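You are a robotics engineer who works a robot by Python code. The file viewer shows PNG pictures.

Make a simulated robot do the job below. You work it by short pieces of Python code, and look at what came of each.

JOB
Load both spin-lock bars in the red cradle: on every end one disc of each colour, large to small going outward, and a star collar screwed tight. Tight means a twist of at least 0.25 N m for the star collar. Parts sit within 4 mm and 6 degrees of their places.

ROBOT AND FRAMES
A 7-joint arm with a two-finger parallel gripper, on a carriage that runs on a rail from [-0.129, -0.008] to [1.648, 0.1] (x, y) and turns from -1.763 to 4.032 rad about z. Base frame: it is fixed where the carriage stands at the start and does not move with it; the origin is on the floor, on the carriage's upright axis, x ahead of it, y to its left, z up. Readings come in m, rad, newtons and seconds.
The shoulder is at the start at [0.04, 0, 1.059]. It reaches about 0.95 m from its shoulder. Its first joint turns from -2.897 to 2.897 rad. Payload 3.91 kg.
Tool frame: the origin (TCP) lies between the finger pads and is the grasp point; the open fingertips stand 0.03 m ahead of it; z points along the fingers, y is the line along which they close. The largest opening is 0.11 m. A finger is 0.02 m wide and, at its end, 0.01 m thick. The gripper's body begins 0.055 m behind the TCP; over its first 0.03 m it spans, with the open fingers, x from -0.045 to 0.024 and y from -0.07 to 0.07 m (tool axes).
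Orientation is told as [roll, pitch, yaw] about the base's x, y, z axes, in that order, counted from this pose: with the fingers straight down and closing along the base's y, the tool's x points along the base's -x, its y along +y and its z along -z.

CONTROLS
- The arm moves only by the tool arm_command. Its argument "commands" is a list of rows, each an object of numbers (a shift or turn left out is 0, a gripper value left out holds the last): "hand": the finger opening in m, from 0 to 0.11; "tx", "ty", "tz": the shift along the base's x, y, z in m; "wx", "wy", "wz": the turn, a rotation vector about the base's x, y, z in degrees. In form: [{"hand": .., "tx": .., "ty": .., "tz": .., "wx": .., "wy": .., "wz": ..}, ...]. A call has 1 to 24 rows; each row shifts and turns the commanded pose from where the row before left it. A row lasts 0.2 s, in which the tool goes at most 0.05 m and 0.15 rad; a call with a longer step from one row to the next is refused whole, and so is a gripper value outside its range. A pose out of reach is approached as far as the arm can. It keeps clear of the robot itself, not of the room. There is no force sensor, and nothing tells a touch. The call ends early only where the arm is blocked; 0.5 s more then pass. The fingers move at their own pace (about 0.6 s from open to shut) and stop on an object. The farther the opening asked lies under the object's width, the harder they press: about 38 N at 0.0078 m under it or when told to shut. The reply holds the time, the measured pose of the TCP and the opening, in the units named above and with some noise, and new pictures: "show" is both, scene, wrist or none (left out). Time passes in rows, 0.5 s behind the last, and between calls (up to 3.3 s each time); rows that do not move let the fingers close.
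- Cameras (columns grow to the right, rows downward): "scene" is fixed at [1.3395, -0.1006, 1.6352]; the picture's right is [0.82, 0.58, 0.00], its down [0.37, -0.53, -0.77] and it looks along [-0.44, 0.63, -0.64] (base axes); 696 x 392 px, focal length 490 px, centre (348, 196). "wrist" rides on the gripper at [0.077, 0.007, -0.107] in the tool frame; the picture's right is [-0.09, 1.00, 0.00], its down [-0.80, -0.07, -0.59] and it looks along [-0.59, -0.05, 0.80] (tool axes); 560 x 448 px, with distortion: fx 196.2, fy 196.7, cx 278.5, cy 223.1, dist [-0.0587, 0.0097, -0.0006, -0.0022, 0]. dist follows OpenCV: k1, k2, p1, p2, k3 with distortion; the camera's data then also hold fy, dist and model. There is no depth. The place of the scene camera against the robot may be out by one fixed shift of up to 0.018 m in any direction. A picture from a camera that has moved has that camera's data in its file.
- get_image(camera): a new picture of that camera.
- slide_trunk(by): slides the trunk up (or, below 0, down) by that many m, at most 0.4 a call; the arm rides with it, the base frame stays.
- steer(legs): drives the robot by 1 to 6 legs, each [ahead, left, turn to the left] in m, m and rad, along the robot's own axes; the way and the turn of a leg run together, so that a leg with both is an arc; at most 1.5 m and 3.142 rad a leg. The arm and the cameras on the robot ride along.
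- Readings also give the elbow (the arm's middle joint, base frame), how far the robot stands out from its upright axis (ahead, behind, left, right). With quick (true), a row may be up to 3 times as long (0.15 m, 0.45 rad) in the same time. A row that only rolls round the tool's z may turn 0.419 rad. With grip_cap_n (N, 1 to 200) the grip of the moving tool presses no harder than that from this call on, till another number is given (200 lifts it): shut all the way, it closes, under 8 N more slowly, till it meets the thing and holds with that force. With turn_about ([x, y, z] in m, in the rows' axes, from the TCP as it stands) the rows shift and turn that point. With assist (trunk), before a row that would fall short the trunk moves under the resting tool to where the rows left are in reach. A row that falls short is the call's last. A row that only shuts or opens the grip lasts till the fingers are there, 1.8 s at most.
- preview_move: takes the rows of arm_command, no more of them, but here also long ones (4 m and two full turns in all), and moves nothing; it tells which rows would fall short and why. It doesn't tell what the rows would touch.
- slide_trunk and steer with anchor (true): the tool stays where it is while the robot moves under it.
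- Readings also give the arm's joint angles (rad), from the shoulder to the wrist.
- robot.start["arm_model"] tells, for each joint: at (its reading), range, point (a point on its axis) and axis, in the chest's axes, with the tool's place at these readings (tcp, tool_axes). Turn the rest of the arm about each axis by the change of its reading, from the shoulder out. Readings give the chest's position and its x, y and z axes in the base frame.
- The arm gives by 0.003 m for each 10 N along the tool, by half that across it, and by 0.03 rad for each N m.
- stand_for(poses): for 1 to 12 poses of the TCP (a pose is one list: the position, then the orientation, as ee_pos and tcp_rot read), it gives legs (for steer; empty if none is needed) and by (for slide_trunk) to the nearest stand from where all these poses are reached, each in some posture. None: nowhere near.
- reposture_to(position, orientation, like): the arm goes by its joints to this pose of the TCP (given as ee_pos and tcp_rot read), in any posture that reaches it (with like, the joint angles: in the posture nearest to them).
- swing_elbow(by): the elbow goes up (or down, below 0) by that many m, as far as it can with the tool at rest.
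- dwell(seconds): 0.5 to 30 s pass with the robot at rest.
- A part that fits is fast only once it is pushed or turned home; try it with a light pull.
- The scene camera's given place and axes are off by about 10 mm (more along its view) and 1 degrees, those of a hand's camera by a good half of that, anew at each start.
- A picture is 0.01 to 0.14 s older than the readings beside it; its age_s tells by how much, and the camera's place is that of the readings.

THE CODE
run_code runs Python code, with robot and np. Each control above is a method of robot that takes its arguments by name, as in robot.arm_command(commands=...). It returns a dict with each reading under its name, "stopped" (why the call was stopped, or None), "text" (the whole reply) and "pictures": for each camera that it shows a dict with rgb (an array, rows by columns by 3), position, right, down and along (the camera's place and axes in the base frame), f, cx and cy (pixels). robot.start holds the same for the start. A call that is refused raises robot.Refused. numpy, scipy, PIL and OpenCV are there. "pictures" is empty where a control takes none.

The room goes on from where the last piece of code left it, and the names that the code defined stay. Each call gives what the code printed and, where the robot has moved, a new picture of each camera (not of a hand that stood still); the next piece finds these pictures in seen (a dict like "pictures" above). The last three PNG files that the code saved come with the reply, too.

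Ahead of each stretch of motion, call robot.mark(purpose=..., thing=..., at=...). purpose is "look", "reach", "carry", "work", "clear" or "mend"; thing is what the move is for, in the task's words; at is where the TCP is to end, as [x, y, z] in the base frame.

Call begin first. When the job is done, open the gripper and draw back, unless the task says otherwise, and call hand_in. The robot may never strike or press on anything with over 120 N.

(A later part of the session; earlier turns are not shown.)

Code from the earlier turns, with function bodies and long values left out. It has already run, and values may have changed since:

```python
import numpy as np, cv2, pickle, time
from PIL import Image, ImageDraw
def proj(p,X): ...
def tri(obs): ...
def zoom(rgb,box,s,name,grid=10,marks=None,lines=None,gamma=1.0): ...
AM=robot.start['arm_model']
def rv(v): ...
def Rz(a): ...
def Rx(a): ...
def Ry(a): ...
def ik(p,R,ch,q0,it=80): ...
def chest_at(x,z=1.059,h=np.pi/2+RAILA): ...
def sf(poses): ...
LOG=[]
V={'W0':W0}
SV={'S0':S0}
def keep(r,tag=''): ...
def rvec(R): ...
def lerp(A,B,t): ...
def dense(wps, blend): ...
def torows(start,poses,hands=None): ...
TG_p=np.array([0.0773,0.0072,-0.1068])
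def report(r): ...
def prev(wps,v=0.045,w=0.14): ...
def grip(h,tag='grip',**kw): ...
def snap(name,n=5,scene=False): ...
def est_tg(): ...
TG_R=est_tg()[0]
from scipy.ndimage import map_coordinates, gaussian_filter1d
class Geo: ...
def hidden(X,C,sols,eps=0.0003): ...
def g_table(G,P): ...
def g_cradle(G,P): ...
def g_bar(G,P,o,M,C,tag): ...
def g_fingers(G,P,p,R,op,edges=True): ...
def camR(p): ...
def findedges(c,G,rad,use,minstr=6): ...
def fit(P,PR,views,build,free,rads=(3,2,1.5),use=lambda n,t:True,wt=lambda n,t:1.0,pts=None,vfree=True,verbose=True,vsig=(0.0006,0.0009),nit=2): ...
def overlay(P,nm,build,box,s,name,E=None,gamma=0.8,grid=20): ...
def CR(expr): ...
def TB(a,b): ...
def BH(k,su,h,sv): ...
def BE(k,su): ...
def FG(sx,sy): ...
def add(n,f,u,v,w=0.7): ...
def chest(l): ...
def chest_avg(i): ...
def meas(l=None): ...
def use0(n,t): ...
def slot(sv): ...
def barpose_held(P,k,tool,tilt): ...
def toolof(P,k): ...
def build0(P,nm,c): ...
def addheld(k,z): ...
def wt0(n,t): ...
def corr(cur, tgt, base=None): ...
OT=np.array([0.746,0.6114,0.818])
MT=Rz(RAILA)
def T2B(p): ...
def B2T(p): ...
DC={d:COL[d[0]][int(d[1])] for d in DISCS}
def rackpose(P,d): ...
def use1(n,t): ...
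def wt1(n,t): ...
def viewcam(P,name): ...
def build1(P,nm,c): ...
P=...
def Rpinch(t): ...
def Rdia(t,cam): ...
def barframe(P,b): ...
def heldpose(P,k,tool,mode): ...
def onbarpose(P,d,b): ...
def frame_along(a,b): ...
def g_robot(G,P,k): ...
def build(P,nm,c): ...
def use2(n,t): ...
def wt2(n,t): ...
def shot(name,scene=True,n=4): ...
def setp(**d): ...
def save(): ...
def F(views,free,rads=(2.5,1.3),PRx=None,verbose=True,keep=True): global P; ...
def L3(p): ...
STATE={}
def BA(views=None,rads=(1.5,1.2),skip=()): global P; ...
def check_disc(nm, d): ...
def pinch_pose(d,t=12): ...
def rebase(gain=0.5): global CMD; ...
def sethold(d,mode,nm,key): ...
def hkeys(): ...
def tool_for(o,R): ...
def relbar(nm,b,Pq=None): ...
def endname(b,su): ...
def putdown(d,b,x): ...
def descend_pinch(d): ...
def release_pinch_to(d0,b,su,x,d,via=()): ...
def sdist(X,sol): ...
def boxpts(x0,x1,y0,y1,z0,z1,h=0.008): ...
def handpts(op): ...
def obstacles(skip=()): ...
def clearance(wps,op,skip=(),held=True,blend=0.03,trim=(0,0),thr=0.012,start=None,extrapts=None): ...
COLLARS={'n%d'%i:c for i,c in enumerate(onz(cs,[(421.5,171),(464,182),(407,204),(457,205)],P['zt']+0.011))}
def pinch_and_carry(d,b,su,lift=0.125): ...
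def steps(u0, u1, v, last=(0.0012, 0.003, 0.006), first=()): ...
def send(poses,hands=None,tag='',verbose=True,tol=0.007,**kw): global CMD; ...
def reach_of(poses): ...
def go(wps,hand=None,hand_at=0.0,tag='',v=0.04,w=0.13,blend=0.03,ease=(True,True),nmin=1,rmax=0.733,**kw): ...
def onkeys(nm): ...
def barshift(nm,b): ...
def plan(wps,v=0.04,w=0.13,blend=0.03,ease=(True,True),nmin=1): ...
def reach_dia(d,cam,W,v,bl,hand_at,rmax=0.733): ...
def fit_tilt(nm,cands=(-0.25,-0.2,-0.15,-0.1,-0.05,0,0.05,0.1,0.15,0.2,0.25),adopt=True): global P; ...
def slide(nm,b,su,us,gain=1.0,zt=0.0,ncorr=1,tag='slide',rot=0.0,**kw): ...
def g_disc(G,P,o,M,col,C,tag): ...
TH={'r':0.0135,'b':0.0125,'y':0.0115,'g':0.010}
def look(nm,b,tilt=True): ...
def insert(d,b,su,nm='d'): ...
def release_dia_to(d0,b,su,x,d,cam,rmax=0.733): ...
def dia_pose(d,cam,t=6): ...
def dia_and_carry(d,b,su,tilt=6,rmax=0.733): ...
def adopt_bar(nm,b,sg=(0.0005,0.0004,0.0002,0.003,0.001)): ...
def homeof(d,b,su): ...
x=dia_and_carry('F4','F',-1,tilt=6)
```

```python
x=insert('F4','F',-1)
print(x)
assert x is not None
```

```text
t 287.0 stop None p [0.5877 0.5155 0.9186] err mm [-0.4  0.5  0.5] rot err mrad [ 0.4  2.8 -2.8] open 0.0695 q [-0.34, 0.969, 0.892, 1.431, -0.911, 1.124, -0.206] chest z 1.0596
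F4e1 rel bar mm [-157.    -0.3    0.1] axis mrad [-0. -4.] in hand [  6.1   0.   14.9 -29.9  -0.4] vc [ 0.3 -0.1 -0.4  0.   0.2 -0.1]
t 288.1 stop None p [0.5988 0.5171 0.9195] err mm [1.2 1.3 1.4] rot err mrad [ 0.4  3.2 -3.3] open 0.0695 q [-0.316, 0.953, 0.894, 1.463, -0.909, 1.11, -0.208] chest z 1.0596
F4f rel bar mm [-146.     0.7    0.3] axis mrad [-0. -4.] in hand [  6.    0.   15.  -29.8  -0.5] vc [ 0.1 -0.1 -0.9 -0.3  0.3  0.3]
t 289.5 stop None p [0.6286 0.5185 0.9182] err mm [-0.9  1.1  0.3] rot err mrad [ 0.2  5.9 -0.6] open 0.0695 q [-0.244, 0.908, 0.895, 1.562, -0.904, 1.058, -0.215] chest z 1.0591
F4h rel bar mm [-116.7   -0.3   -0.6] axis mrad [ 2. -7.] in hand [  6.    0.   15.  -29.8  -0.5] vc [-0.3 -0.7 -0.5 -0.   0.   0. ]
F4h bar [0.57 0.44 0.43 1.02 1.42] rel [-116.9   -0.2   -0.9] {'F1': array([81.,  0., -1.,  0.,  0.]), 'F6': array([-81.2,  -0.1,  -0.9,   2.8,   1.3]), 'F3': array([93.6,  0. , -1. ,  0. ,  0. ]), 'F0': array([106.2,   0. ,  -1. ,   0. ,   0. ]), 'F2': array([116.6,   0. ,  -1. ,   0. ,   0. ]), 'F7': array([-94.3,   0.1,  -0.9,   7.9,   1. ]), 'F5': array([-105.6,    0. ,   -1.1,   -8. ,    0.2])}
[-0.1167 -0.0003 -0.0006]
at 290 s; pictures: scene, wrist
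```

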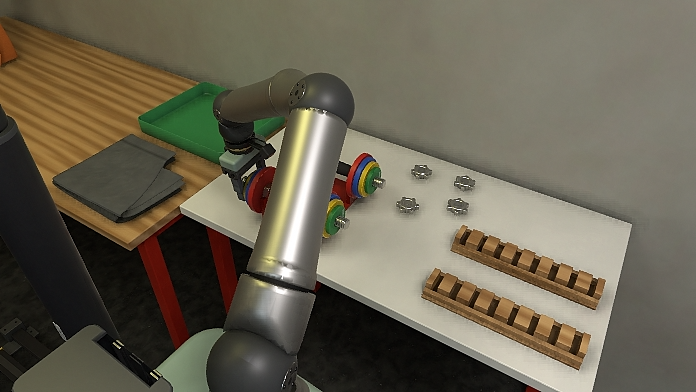

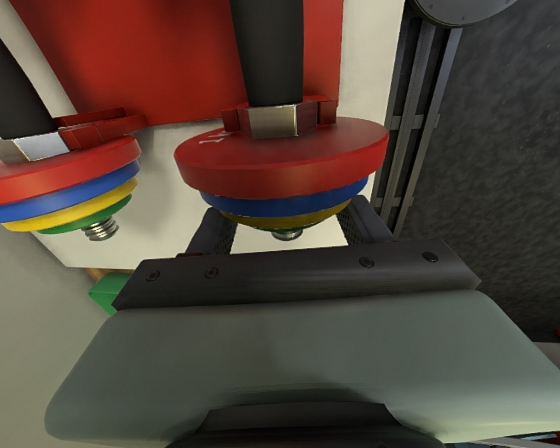

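```python
cand=[]
for nm in V:
    try: c=viewcam(P,'W:'+nm)
    except Exception as e: continue
    for n,X in COLLARS.items():
        d=X-c['position']; z=d@c['along']
        if z<0.03: continue
        u=proj(c,X)[0]
        if 25<u[0]<535 and 25<u[1]<300 and abs(np.degrees(np.arccos(z/np.linalg.norm(d))))<65:
            cand.append((round(float(np.linalg.norm(d)),3),nm,n,np.round(u),round(float(np.degrees(np.arcsin(-d[2]/np.linalg.norm(d)))))))
cand.sort(key=lambda t:t[0])
for c in cand[:45]: print(c)
```

```text
(0.211, 'K0b', 'n3', array([407.,  72.]), 55)
(0.211, 'K0c', 'n3', array([407.,  72.]), 55)
(0.224, 'K1d', 'n2', array([316., 187.]), 59)
(0.226, 'K0d', 'n2', array([315., 185.]), 60)
(0.226, 'K0d2', 'n2', array([315., 185.]), 60)
(0.227, 'K3d', 'n2', array([315., 187.]), 59)
(0.228, 'K3e1', 'n2', array([317., 189.]), 58)
(0.229, 'K0e', 'n2', array([318., 195.]), 61)
(0.229, 'K1e1', 'n2', array([317., 191.]), 58)
(0.232, 'K0f', 'n2', array([317., 201.]), 59)
(0.232, 'K1f', 'n2', array([317., 197.]), 56)
(0.233, 'K3f', 'n2', array([316., 199.]), 56)
(0.247, 'K0a', 'n3', array([384.,  73.]), 60)
(0.25, 'K1h', 'n2', array([317., 218.]), 51)
(0.256, 'K3h', 'n2', array([317., 225.]), 49)
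(0.261, 'K0h', 'n2', array([317., 239.]), 50)
(0.262, 'K2d', 'n2', array([258., 168.]), 57)
(0.265, 'K2f', 'n2', array([245., 169.]), 56)
(0.287, 'K2h', 'n2', array([195., 174.]), 50)
(0.289, 'K1d', 'n0', array([446., 148.]), 42)
(0.29, 'K0d', 'n0', array([444., 145.]), 42)
(0.29, 'K0d2', 'n0', array([445., 145.]), 42)
(0.29, 'K3d', 'n0', array([444., 148.]), 42)
(0.292, 'K3e1', 'n0', array([445., 150.]), 42)
(0.293, 'K1e1', 'n0', array([445., 152.]), 41)
(0.294, 'K0e', 'n0', array([443., 155.]), 43)
(0.295, 'K3f', 'n0', array([441., 160.]), 41)
(0.295, 'K1f', 'n0', array([442., 159.]), 41)
(0.296, 'K0f', 'n0', array([440., 162.]), 42)
(0.298, 'C1', 'n0', array([274., 298.]), 31)
(0.306, 'K1h', 'n0', array([433., 183.]), 39)
(0.31, 'K0a', 'n1', array([488.,  40.]), 43)
(0.31, 'K0d', 'n3', array([357., 247.]), 39)
(0.31, 'K0d2', 'n3', array([357., 247.]), 39)
(0.31, 'K3h', 'n0', array([430., 191.]), 39)
(0.31, 'K1d', 'n3', array([357., 249.]), 38)
(0.311, 'K0e', 'n3', array([360., 258.]), 40)
(0.312, 'K3d', 'n3', array([356., 249.]), 39)
(0.313, 'F2d', 'n2', array([453., 167.]), 38)
(0.314, 'K0h', 'n0', array([427., 204.]), 40)
(0.314, 'K3e1', 'n3', array([358., 250.]), 38)
(0.315, 'F3d', 'n2', array([453., 167.]), 38)
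(0.315, 'F0d', 'n2', array([453., 166.]), 38)
(0.315, 'K1e1', 'n3', array([358., 251.]), 38)
(0.316, 'F3e1', 'n2', array([451., 173.]), 38)
at 290 s; pictures: none, as the robot has not moved
```

```python
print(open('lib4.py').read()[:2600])
def montage(items,name,half=0.045,size=330,cols=4,gamma=0.8):
    ims=[]
    for nm,X in items:
        c=viewcam(P,nm); u=proj(c,X)[0]; d=np.linalg.norm(X-c['position']); h=int(max(14,half*c['f']/((X-c['position'])@c['along'])))
        box=(int(u[0])-h,int(u[1])-h,int(u[0])+h,int(u[1])+h)
        im=zoom(c['rgb'],box,size/(2*h),None,grid=0,gamma=gamma).resize((size,size)); ImageDraw.Draw(im).text((3,3),nm,fill=(255,0,0)); ims.append(im)
    rows=(len(ims)+cols-1)//cols; M=Image.new('RGB',(cols*size,rows*size))
    for i,im in enumerate(ims): M.paste(im,((i%cols)*size,(i//cols)*size))
    M.save(name)
C_=COLLARS
montage([('W:K0b',C_['n3']),('W:K0a',C_['n3']),('W:K0d',C_['n2']),('W:K0h',C_['n2']),('W:K2d',C_['n2']),('W:K0d',C_['n0']),('W:K0d',C_['n3']),('W:F3d',C_['n2']),('W:K0a',C_['n1']),('W:C1',C_['n0']),('W:K0d',C_['n1']),('W:K2h',C_['n2'])],'m.png')
print(COLLARS); print(list(SV.keys()))
```

```text
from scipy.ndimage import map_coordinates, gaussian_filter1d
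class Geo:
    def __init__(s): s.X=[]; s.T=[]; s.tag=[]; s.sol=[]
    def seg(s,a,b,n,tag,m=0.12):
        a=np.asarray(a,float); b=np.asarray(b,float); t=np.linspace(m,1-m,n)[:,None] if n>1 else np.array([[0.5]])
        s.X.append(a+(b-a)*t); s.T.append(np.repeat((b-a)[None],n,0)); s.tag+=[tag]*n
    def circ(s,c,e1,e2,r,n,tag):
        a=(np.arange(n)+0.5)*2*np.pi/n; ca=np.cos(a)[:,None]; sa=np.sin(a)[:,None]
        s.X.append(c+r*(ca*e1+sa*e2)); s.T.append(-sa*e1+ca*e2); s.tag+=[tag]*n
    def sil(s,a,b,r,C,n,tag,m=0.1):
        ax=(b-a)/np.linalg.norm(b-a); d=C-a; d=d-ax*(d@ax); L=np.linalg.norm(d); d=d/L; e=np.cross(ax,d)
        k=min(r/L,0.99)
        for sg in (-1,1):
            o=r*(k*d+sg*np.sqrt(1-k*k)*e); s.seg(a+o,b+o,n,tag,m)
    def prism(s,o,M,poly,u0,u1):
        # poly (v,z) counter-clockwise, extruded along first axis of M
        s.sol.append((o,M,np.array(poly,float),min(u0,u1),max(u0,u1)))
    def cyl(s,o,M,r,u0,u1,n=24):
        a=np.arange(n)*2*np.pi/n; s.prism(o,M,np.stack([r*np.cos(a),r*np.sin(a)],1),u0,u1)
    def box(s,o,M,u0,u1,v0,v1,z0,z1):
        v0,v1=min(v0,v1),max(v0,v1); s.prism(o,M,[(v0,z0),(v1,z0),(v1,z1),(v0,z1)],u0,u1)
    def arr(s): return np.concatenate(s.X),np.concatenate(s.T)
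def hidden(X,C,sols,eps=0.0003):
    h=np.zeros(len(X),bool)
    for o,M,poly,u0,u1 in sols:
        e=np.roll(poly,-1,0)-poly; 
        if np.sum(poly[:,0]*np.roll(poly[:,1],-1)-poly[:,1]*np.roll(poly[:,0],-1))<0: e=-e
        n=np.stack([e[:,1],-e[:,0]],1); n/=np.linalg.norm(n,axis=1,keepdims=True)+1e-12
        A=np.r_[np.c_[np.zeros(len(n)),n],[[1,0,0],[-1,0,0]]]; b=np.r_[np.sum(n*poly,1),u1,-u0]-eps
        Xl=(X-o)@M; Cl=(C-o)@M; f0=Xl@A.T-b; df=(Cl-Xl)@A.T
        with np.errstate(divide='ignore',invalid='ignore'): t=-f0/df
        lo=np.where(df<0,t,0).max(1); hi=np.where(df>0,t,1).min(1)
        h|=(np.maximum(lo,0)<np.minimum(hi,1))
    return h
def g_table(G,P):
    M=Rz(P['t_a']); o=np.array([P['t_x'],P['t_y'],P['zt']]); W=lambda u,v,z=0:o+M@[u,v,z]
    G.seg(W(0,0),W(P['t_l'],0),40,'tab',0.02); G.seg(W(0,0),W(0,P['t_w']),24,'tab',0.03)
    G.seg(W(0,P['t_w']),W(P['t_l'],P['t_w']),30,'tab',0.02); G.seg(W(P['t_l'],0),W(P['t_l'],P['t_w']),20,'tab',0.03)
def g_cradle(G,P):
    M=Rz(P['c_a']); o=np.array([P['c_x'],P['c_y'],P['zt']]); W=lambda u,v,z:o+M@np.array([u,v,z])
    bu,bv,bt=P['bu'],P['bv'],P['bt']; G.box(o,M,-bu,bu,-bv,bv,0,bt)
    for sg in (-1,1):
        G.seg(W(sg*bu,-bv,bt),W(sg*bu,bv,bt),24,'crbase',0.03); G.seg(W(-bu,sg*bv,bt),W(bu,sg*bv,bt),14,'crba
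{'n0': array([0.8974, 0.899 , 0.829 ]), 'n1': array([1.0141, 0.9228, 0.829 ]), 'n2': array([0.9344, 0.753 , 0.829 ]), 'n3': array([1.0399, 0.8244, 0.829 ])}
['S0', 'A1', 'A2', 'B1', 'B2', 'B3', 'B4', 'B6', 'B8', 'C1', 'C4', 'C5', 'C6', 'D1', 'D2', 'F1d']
at 290 s; pictures: m.png
```

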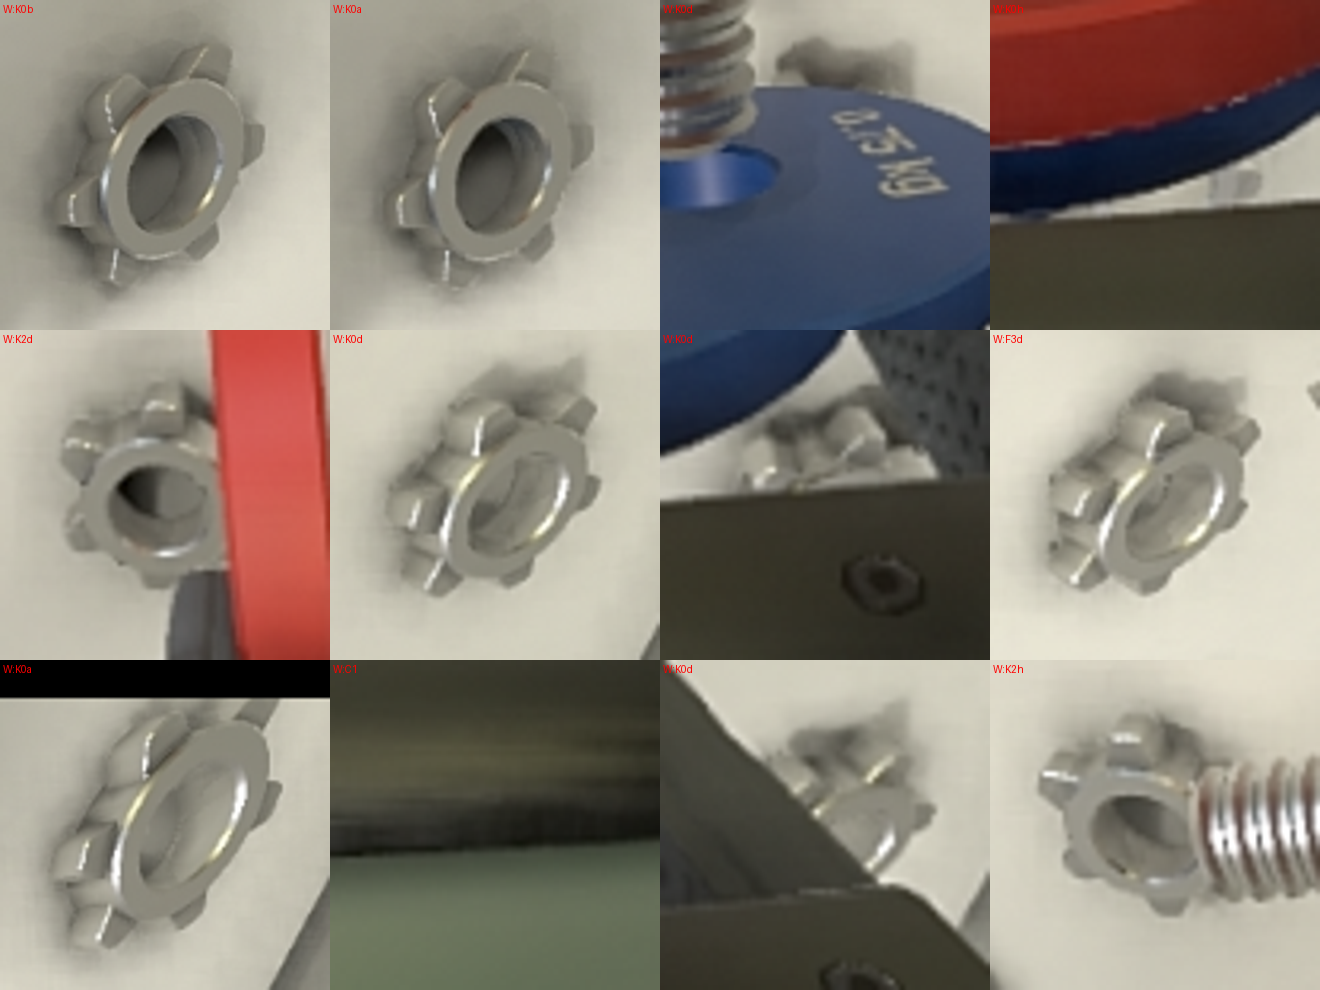

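```python
def rect(nm,X,z,half=0.04,size=440,gamma=0.9):
    c=viewcam(P,nm); g=np.linspace(-half,half,size); A,Bv=np.meshgrid(g,-g)
    W=np.array([X[0],X[1],z])+A[...,None]*MT[:,0]+Bv[...,None]*MT[:,1]
    uv=proj(c,W.reshape(-1,3)); im=np.stack([map_coordinates(c['rgb'][...,k].astype(float),[uv[:,1],uv[:,0]],order=3,mode='nearest') for k in range(3)],-1).reshape(size,size,3)
    lo,hi=np.percentile(im,1),np.percentile(im,99.5); im=np.clip((im-lo)/(hi-lo),0,1)**gamma*255
    I=Image.fromarray(im.astype(np.uint8)); d=ImageDraw.Draw(I)
    for a in np.arange(-0.03,0.031,0.01):
        for b in np.arange(-0.03,0.031,0.01):
            x=(a+half)/(2*half)*size; y=(half-b)/(2*half)*size; d.ellipse([x-1,y-1,x+1,y+1],fill=(0,255,255) if abs(a)+abs(b)>1e-6 else (255,0,0))
    d.text((3,3),nm,fill=(255,0,0)); return I
def sheet(ims,cols,name):
    w,h=ims[0].size; rows=(len(ims)+cols-1)//cols; M=Image.new('RGB',(cols*w,rows*h))
    for i,im in enumerate(ims): M.paste(im,((i%cols)*w,(i//cols)*h))
    M.save(name)
z=0.818+0.02
sheet([rect('W:K0b',C_['n3'],z),rect('W:K0a',C_['n3'],z),rect('S:S0',C_['n3'],z),rect('W:K2d',C_['n2'],z),rect('W:F3d',C_['n2'],z),rect('W:K2h',C_['n2'],z)],3,'m.png')
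sheet([rect('W:K0d',C_['n0'],z),rect('W:K1h',C_['n0'],z),rect('S:S0',C_['n0'],z),rect('W:K0a',C_['n1'],z),rect('S:S0',C_['n1'],z),rect('S:S0',C_['n2'],z)],3,'m2.png')
```

```text
at 290 s; pictures: m.png, m2.png
```

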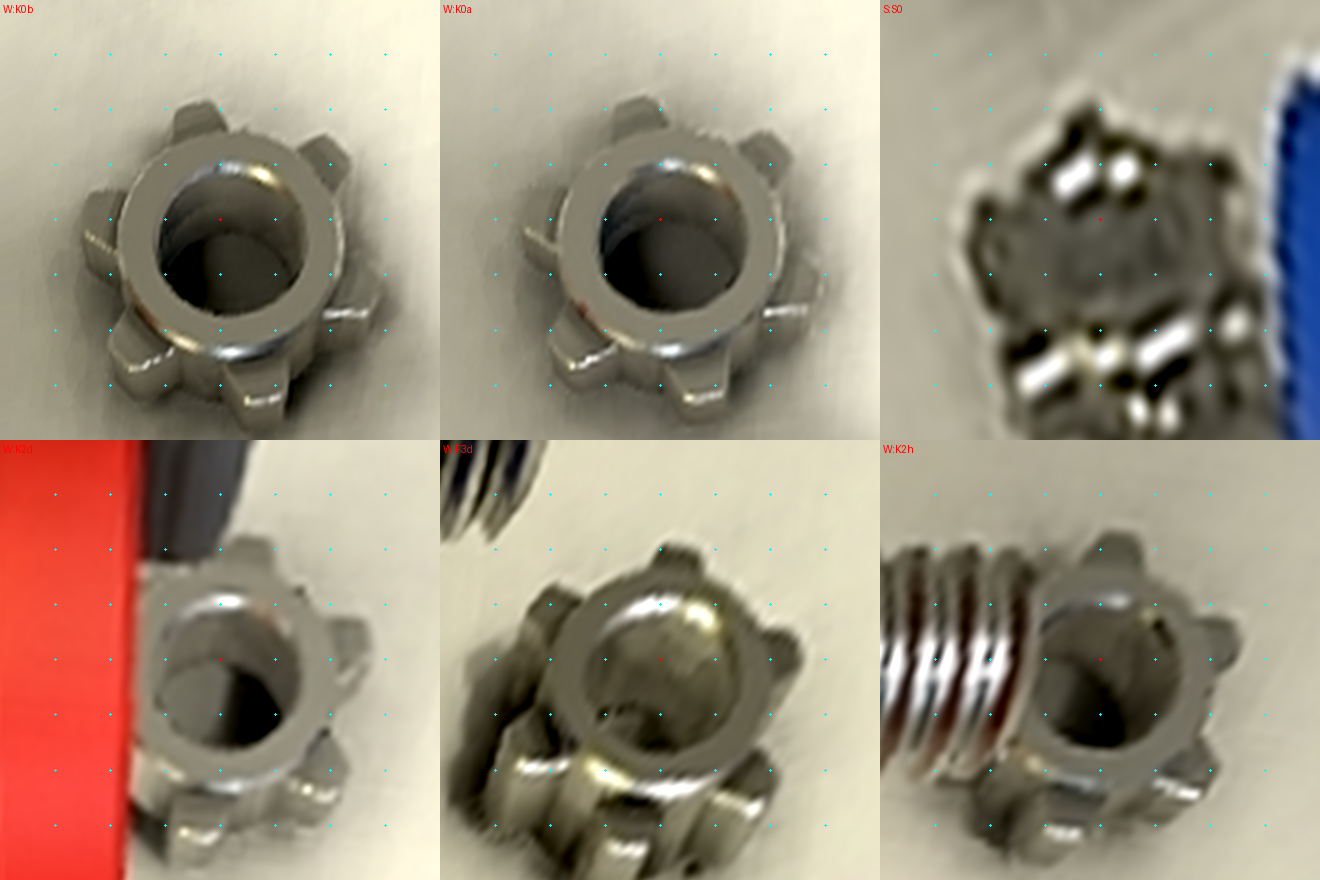

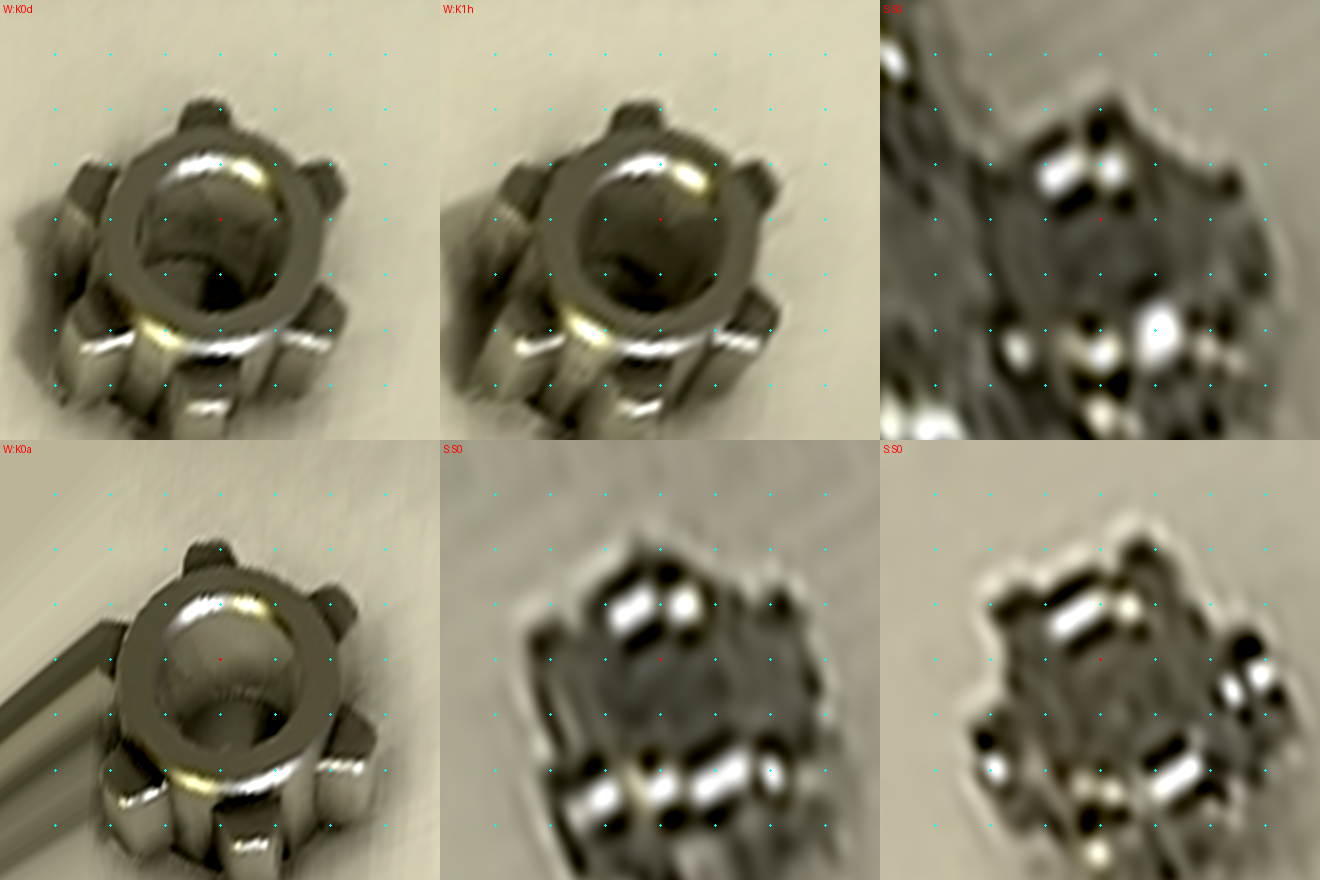

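```python
print(AM)
ims=[]
for k in ['S0','A1','B2','B4','B8','C1','C5','D1','D2']:
    if k not in V: print('no',k); continue
    c=viewcam(P,'S:'+k); p,R=V[k]['tool']; w=p-0.14*R[:,2]; u=proj(c,w)[0]; h=int(0.2*c['f']/((w-c['position'])@c['along']))
    box=(int(u[0])-h,int(u[1])-h,int(u[0])+h,int(u[1])+h); print(k,u,h)
    L=[proj(c,[p+R[:,2]*0.03,p-0.205*R[:,2],LOG[V[k]['log']]['elbow']])]
    im=zoom(c['rgb'],box,440/(2*h),None,grid=0,gamma=0.7,lines=L).resize((440,440)); ImageDraw.Draw(im).text((3,3),k,fill=(255,0,0)); ims.append(im)
sheet(ims,3,'m.png')
```

```text
{'at': [-0.00576, 0.29322, 0.56776, 1.66173, -0.16546, 1.23499, 0.60895], 'range': [[-2.86234, 2.86234], [-1.46608, 2.05949], [-2.56563, 2.56563], [0.03491, 2.56563], [-2.86234, 2.86234], [-2.00713, 2.00713], [-3.00197, 3.00197]], 'point': [[0.04, 0.0, -0.16], [0.04, 0.0, 0.0], [0.0729, 0.0002, 0.1091], [0.1802, 0.0211, 0.3546], [0.2831, 0.0853, 0.3518], [0.4726, 0.2175, 0.2711], [0.4726, 0.2174, 0.2011]], 'axis': [[0.0, 0.0, -1.0], [-0.0058, 1.0, 0.0], [0.289, 0.0017, 0.9573], [-0.5197, 0.8401, 0.1554], [0.7745, 0.54, -0.3296], [-0.572, 0.8203, -0.0001], [0.0, -0.0001, -1.0]], 'slides': [False, False, False, False, False, False, False], 'tcp': [0.4726, 0.2174, 0.0661], 'tool_axes': [[-1.0, 0.0, 0.0], [0.0, 1.0, -0.0001], [0.0, -0.0001, -1.0]]}
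no S0
A1 [443.84   247.4737] 186
B2 [347.4854  83.7139] 83
B4 [342.1972 106.6152] 75
B8 [285.4863 145.853 ] 95
C1 [356.1988 103.1723] 76
C5 [306.8015 122.6972] 88
D1 [331.825   82.4593] 99
D2 [477.9371 126.4713] 113
at 290 s; pictures: m.png
```

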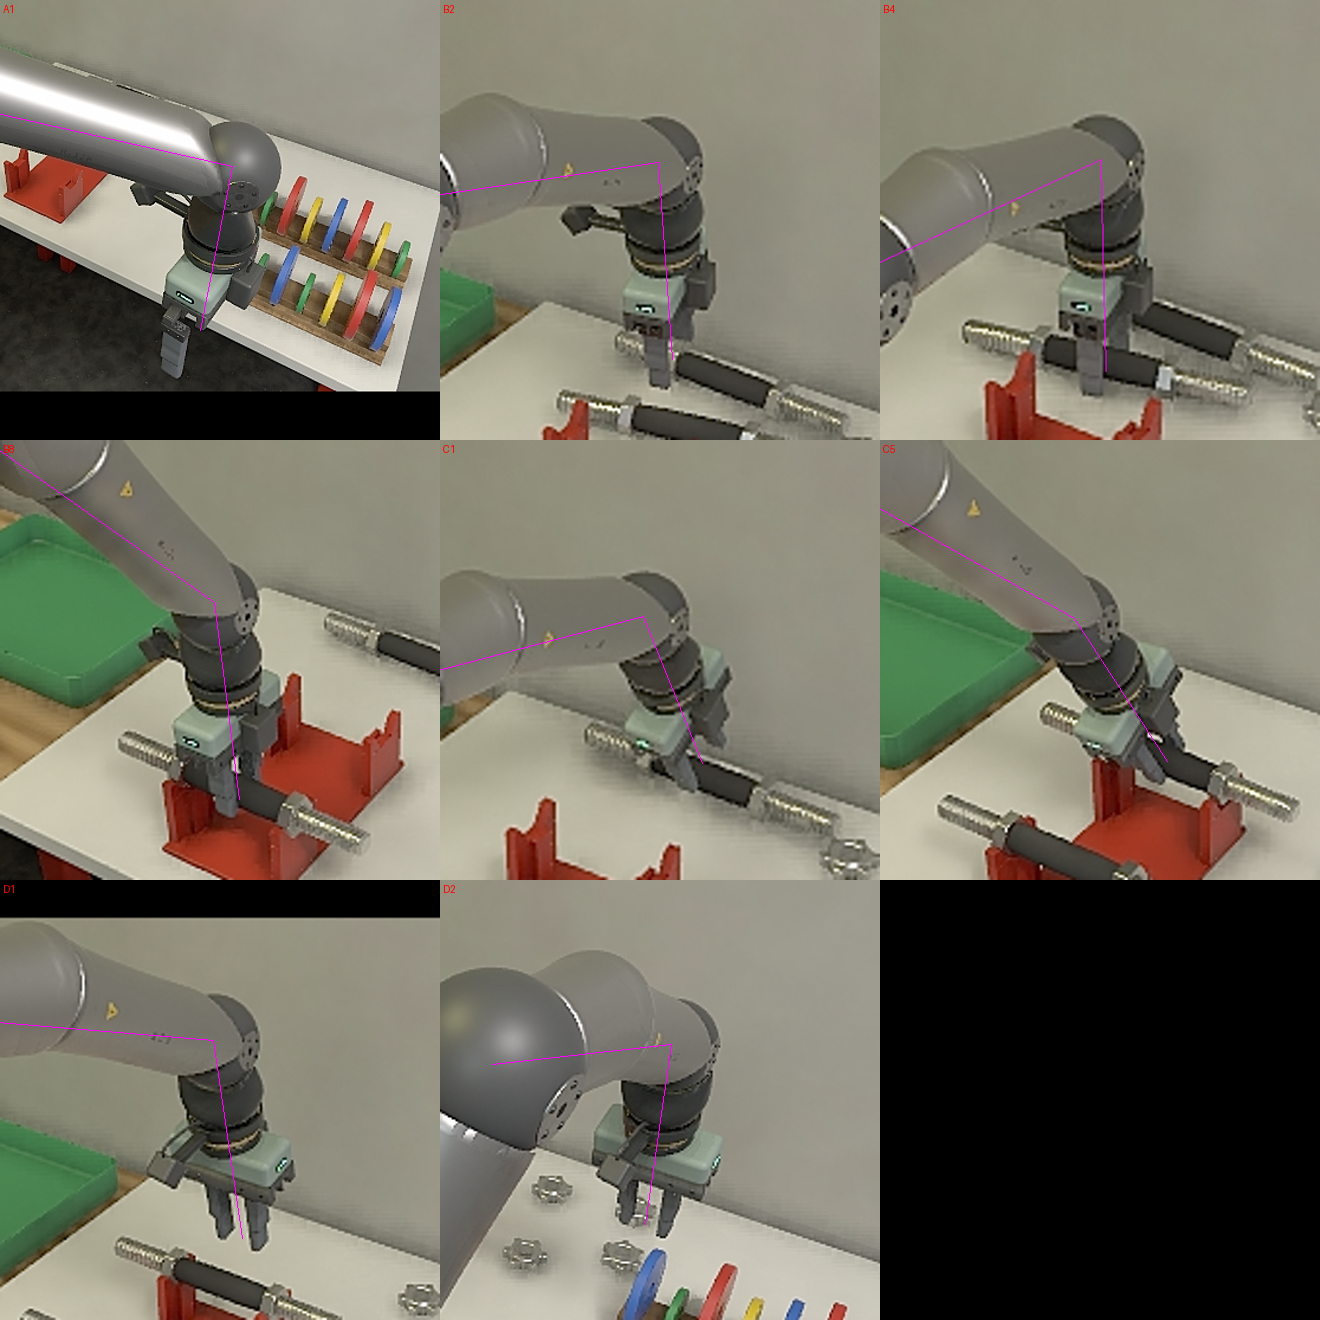

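```python
def boxlines(p,R,x0,x1,y0,y1,z0,z1):
    import itertools
    Cn=list(itertools.product((x0,x1),(y0,y1),(z0,z1))); L=[]
    for i,a in enumerate(Cn):
        for b in Cn[i+1:]:
            if sum(x!=y for x,y in zip(a,b))==1: L.append([p+R@np.array(a),p+R@np.array(b)])
    return L
def sphl(c,X,r):
    d=X-c['position']; d/=np.linalg.norm(d); e1=np.cross(d,[0,0,1]); e1/=np.linalg.norm(e1); e2=np.cross(d,e1); a=np.linspace(0,2*np.pi,50)
    return X+r*(np.cos(a)[:,None]*e1+np.sin(a)[:,None]*e2)
camRt=rv([P['hr0'],P['hr1'],P['hr2']])@TG_R; camPt=TG_p+[P['ht0'],P['ht1'],P['ht2']]
ims=[]
for k in ['A1','B4','D1','D2']:
    c=viewcam(P,'S:'+k); p,R=V[k]['tool']; w=p-0.12*R[:,2]; u=proj(c,w)[0]; h=int(0.15*c['f']/((w-c['position'])@c['along']))
    box=(int(u[0])-h,int(u[1])-h,int(u[0])+h,int(u[1])+h)
    L=[sphl(c,p-0.205*R[:,2],0.042)]+boxlines(p,R,-0.024,0.024,-0.068,0.068,-0.098,-0.068)+boxlines(p+R@camPt,R@camRt,-0.016,0.016,-0.012,0.012,-0.022,0.0)
    im=zoom(c['rgb'],box,660/(2*h),None,grid=0,gamma=0.6,lines=[proj(c,l) for l in L]).resize((660,660)); ImageDraw.Draw(im).text((3,3),k,fill=(255,0,0)); ims.append(im)
sheet(ims,2,'m.png')
```

```text
at 290 s; pictures: m.png
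```

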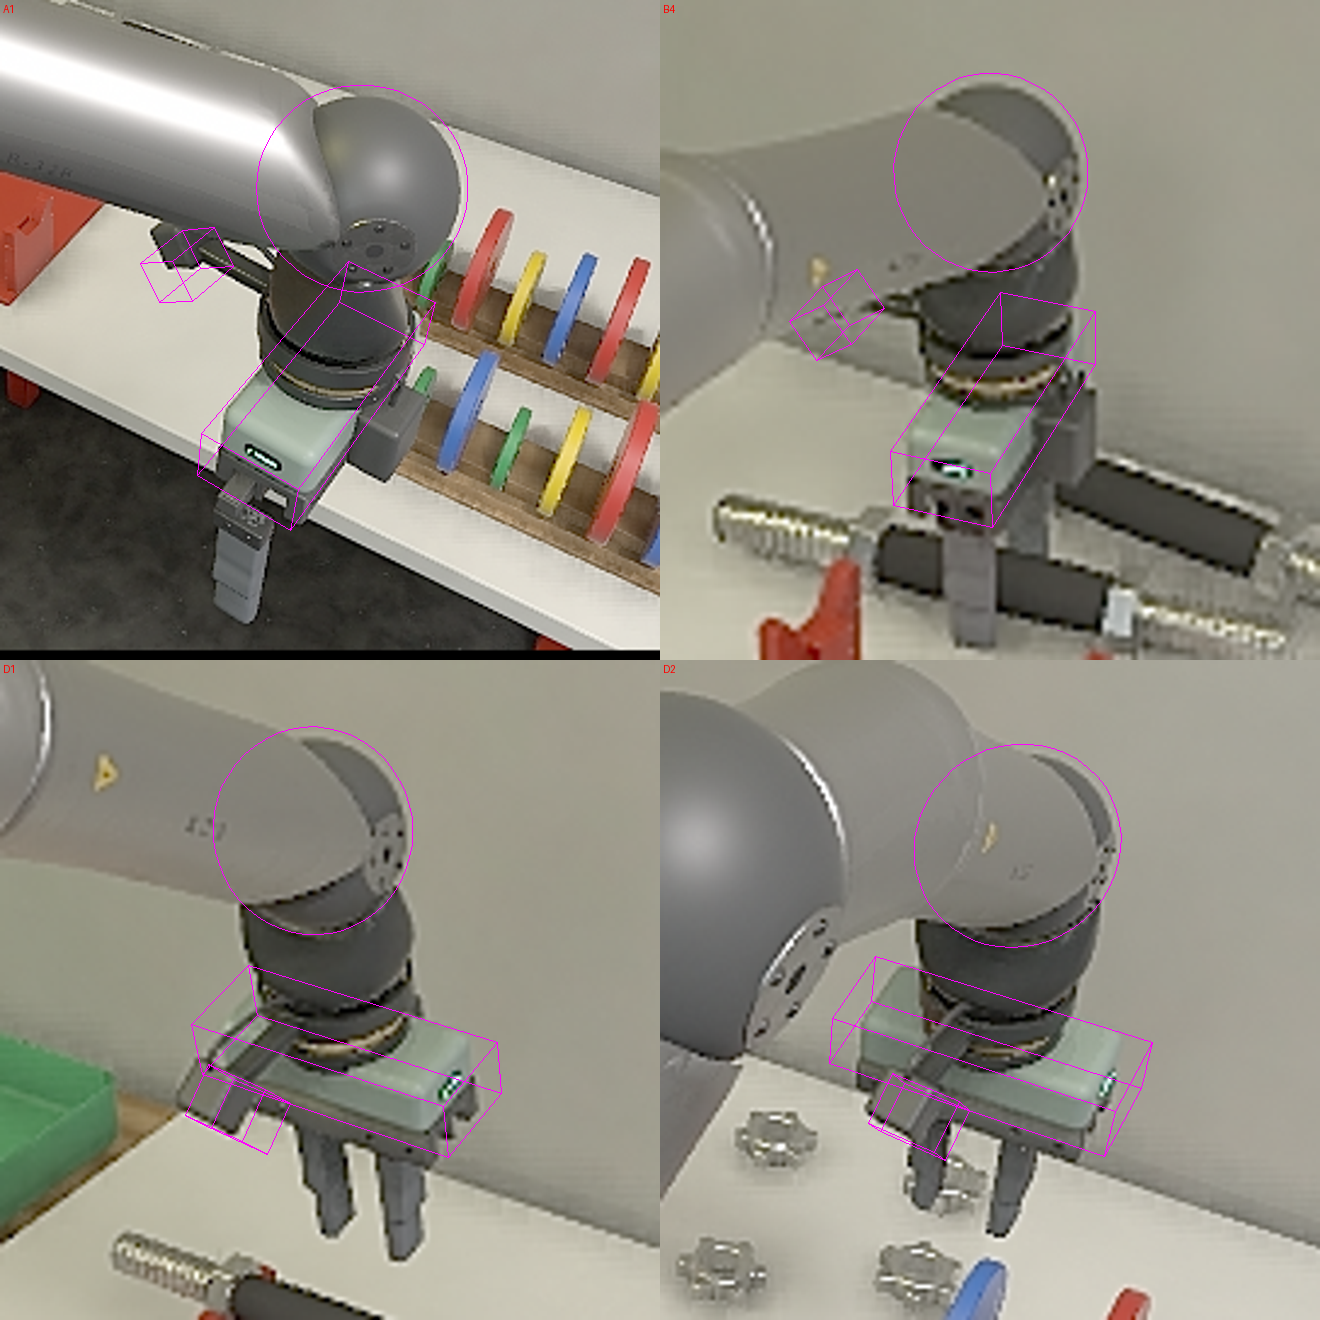

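```python
src='''
def g_collar(G,P,o,M,C,tag):
    # o: centre of the collar, M[:,0] its axis, M[:,1] a lobe
    H=P['cH']/2; R=P['cR']; ax=M[:,0]; G.cyl(o,M,R,-H,H,24)
    for s in (-1,1):
        G.circ(o+ax*s*H,M[:,1],M[:,2],R,36,tag+'r'); G.circ(o+ax*s*H,M[:,1],M[:,2],P['cB'],24,tag+'b')
    z0,z1,L,w0,w1=P['cz0']-H,P['cz1']-H,P['cL'],P['cw0'],P['cw1']; r0=np.sqrt(R*R-w0*w0)
    for k in range(6):
        Mk=M@Rx(k*np.pi/3); W=lambda z,r,w:o+Mk@np.array([z,r,w])
        G.prism(o,Mk,[(r0-0.001,-w0),(L,-w1),(L,w1),(r0-0.001,w0)],z0,z1)
        for z,t in ((z1,'t'),(z0,'u')):
            G.seg(W(z,L,-w1),W(z,L,w1),3,tag+t,0.25)
            for s in (-1,1): G.seg(W(z,r0,s*w0),W(z,L,s*w1),3,tag+t,0.25)
        for s in (-1,1): G.seg(W(z0,L,s*w1),W(z1,L,s*w1),3,tag+'v',0.25)
UPF=np.array([[0,1,0],[0,0,1],[1,0,0.]])
def tablecollar(P,n):
    return OT+MT@np.array([P[n+'u'],P[n+'v'],P['zt']-OT[2]+P['cH']/2]),MT@Rz(P[n+'a'])@UPF
def heldcollar(P,k,tool):
    # axis points back along the tool; k+'t' is the planned tilt about tool y, k+'r' the turn about its own axis
    p,R=tool; B=np.array([[0,0,1.],[0,1,0],[-1,0,0]])
    return p+R@np.array([P[k+'0'],P[k+'1'],P[k+'2']]),R@Rx(P[k+'x'])@Ry(P[k+'t'])@B@Rx(P[k+'r'])
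def barcollar(P,n,b,su,k):
    # k: key of this sighting; axis points outward, lobe angle counted from up about the outward axis
    o,M=barframe(P,b); out=M[:,0]*su; B=np.stack([out,M[:,2],np.cross(out,M[:,2])],1)
    return o+out*P[k+'s']+B[:,1]*P[k+'z']+B[:,2]*P[k+'y'],B@rv([0,P[k+'p'],P[k+'q']])@Rx(P[k+'r'])
def extra(G,P,k,c,S):
    C=c['position']; K=S.get('col') or {n:('table',) for n in ('n0','n1','n2','n3')}
    for n,s in K.items():
        if s[0]=='table': g_collar(G,P,*tablecollar(P,n),C,'c')
        elif s[0]=='held': g_collar(G,P,*heldcollar(P,s[1],toolof(P,k)),C,'k')
        elif s[0]=='bar': g_collar(G,P,*barcollar(P,n,s[1],s[2],s[3]),C,'k')
'''
open('lib7.py','w').write(src); exec(src)
ck=setp(cH=(0.018,0.003),cR=(0.0203,0.001),cB=(0.0135,0.001),cz0=(0.002,0.002),cz1=(0.015,0.003),cL=(0.028,0.001),cw0=(0.0053,0.001),cw1=(0.0037,0.001))
init={'n0':(-0.0015,-0.002,31),'n1':(0.0015,-0.002,37),'n2':(0.002,-0.0035,20),'n3':(0.002,-0.0035,42)}
nk={}
for n,(du,dv,a) in init.items():
    t=B2T(COLLARS[n]); t=np.ravel(t); nk[n]=setp(**{n+'u':(t[0]+du,0.004),n+'v':(t[1]+dv,0.004),n+'a':(np.radians(a),0.2)})
def colview(items,name,half=0.042,size=440,cols=3,E=None):
    ims=[]
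    for nm,X in items:
        c=viewcam(P,nm); u=proj(c,X)[0]; h=int(max(14,half*c['f']/((X-c['position'])@c['along'])))
        box=(int(u[0])-h,int(u[1])-h,int(u[0])+h,int(u[1])+h)
        im=overlay(P,nm,build,box,size/(2*h),None,E=E and E.get(nm),grid=0).resize((size,size)); ImageDraw.Draw(im).text((3,3),nm,fill=(255,0,0)); ims.append(im)
    sheet(ims,cols,name)
tc=lambda n:tablecollar(P,n)[0]
IT=[('W:K0b','n3'),('W:K0a','n3'),('W:K0d','n0'),('W:K2d','n2'),('W:F3d','n2'),('W:K2h','n2'),('W:K0a','n1'),('W:K1h','n0'),('W:K0d','n3')]
print([ (k,k[2:] in STATE) for k,_ in IT])
colview([(a,tc(n)) for a,n in IT],'m.png')
```

```text
[('W:K0b', True), ('W:K0a', True), ('W:K0d', True), ('W:K2d', True), ('W:F3d', True), ('W:K2h', True), ('W:K0a', True), ('W:K1h', True), ('W:K0d', True)]
at 290 s; pictures: m.png
```

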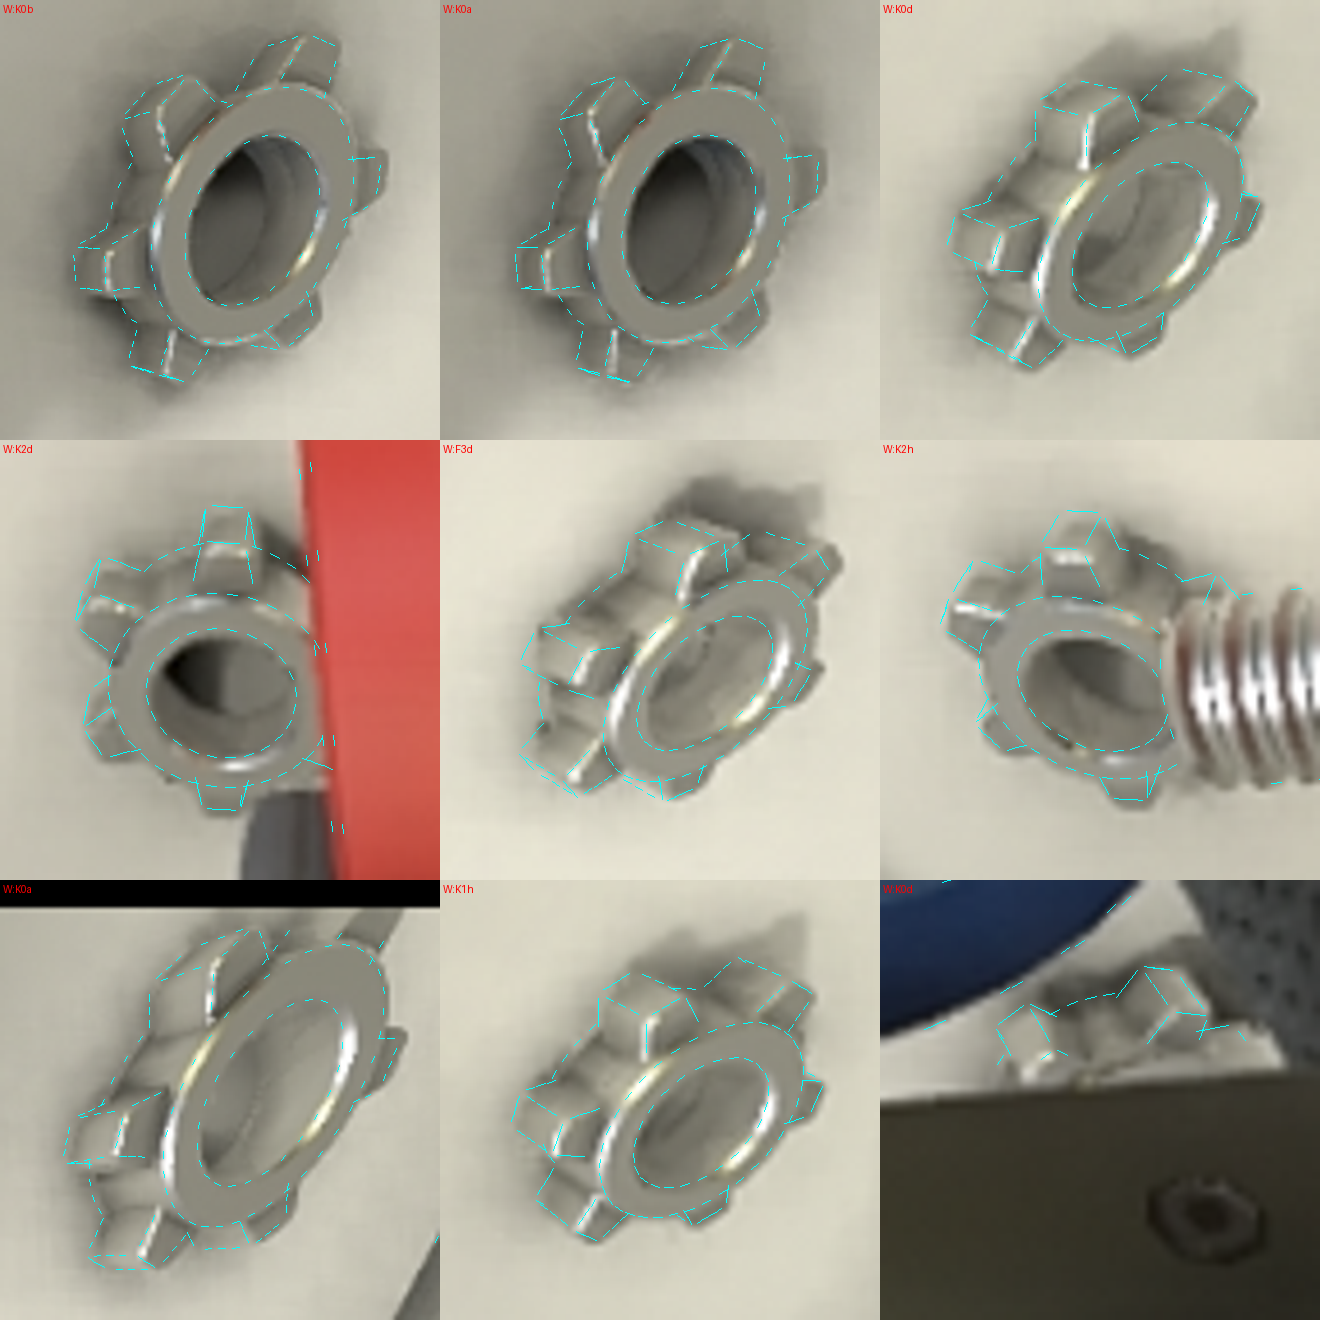

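```python
import time; t0=time.time()
vs=['W:K0b','W:K0a','W:K0d','W:K2d','W:F3d','W:K2h','W:K1h','W:K1d','W:K3h','W:F2d','W:F0d','W:K3d']
print([wt0('W:K0b',t) for t in ('cr','cb','ct','cu','cv')])
```

```text
[1.0, 1.0, 1.0, 1.0, 1.0]
at 290 s; pictures: none, as the robot has not moved
```

```python
src=src.replace("tablecollar(P,n),C,'c')","tablecollar(P,n),C,'m')"); open('lib7.py','w').write(src); exec(src)
def wt2(n,t):
    if t in('do','eo','ho'): return 0.6
    if t in('ds','es','hs'): return 2.0
    if t in('mu','ku','mv','kv'): return 0.5
    return wt0(n,t)
t0=time.time()
Pn,E=F(vs,ck+sum(nk.values(),[]),rads=(1.8,1.2,1.0))
print(time.time()-t0, {n:np.degrees(P[n+'a']) for n in nk})
colview([(a,tc(n)) for a,n in IT],'m.png',E=E)
```

```text
W:K0b 425 med 0.24 [ 0.7  0.2  0.1  1.2  0.3 -0.8]
W:K0a 587 med 0.21 [ 0.7 -0.2  0.2  0.9  0.1 -0.4]
W:K0d 514 med 0.33 [-0.3  0.2 -0.   0.1 -0.4  0.5]
W:K2d 752 med 0.27 [-0.2  0.3 -0.2 -0.7  0.4 -1.1]
W:F3d 674 med 0.27 [ 0.1  0.  -0.5 -0.7  0.8  0.1]
W:K2h 684 med 0.29 [ 0.1  0.  -0.5 -0.7  1.  -0.6]
W:K1h 585 med 0.25 [ 0.2  0.2 -0.3 -0.   0.5  0.3]
W:K1d 685 med 0.29 [ 0.1  0.4 -0.2 -0.5 -1.1  1.1]
W:K3h 555 med 0.27 [ 0.5  0.3 -0.9  0.7 -0.4  0.7]
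W:F2d 766 med 0.30 [ 0.3  0.9 -0.8 -0.3  0.8  0.1]
W:F0d 727 med 0.28 [ 0.4  0.1 -0.8 -0.1  0.2  0. ]
W:K3d 653 med 0.29 [ 0.   0.1 -0.1  0.2 -1.3  0.9]
cH 16.37±0.08; cR 21.11±0.03; cB 13.21±0.04; cz0 0.75±0.18; cz1 14.64±0.08; cL 28.47±0.04; cw0 6.06±0.09; cw1 3.56±0.07; n0u 167.83±0.07; n0v 277.62±0.10; n0a 537.82±2.70; n1u 287.92±0.08; n1v 294.85±0.11; n1a 671.75±2.87; n2u 198.42±0.07; n2v 129.14±0.08; n2a 338.98±2.80; n3u 308.28±0.07; n3v 193.25±0.08; n3a 761.71±2.61
41.25785827636719 {'n0': np.float64(30.814828496967323), 'n1': np.float64(38.488221486553066), 'n2': np.float64(19.422345530856422), 'n3': np.float64(43.643019237478725)}
at 290 s; pictures: m.png
```

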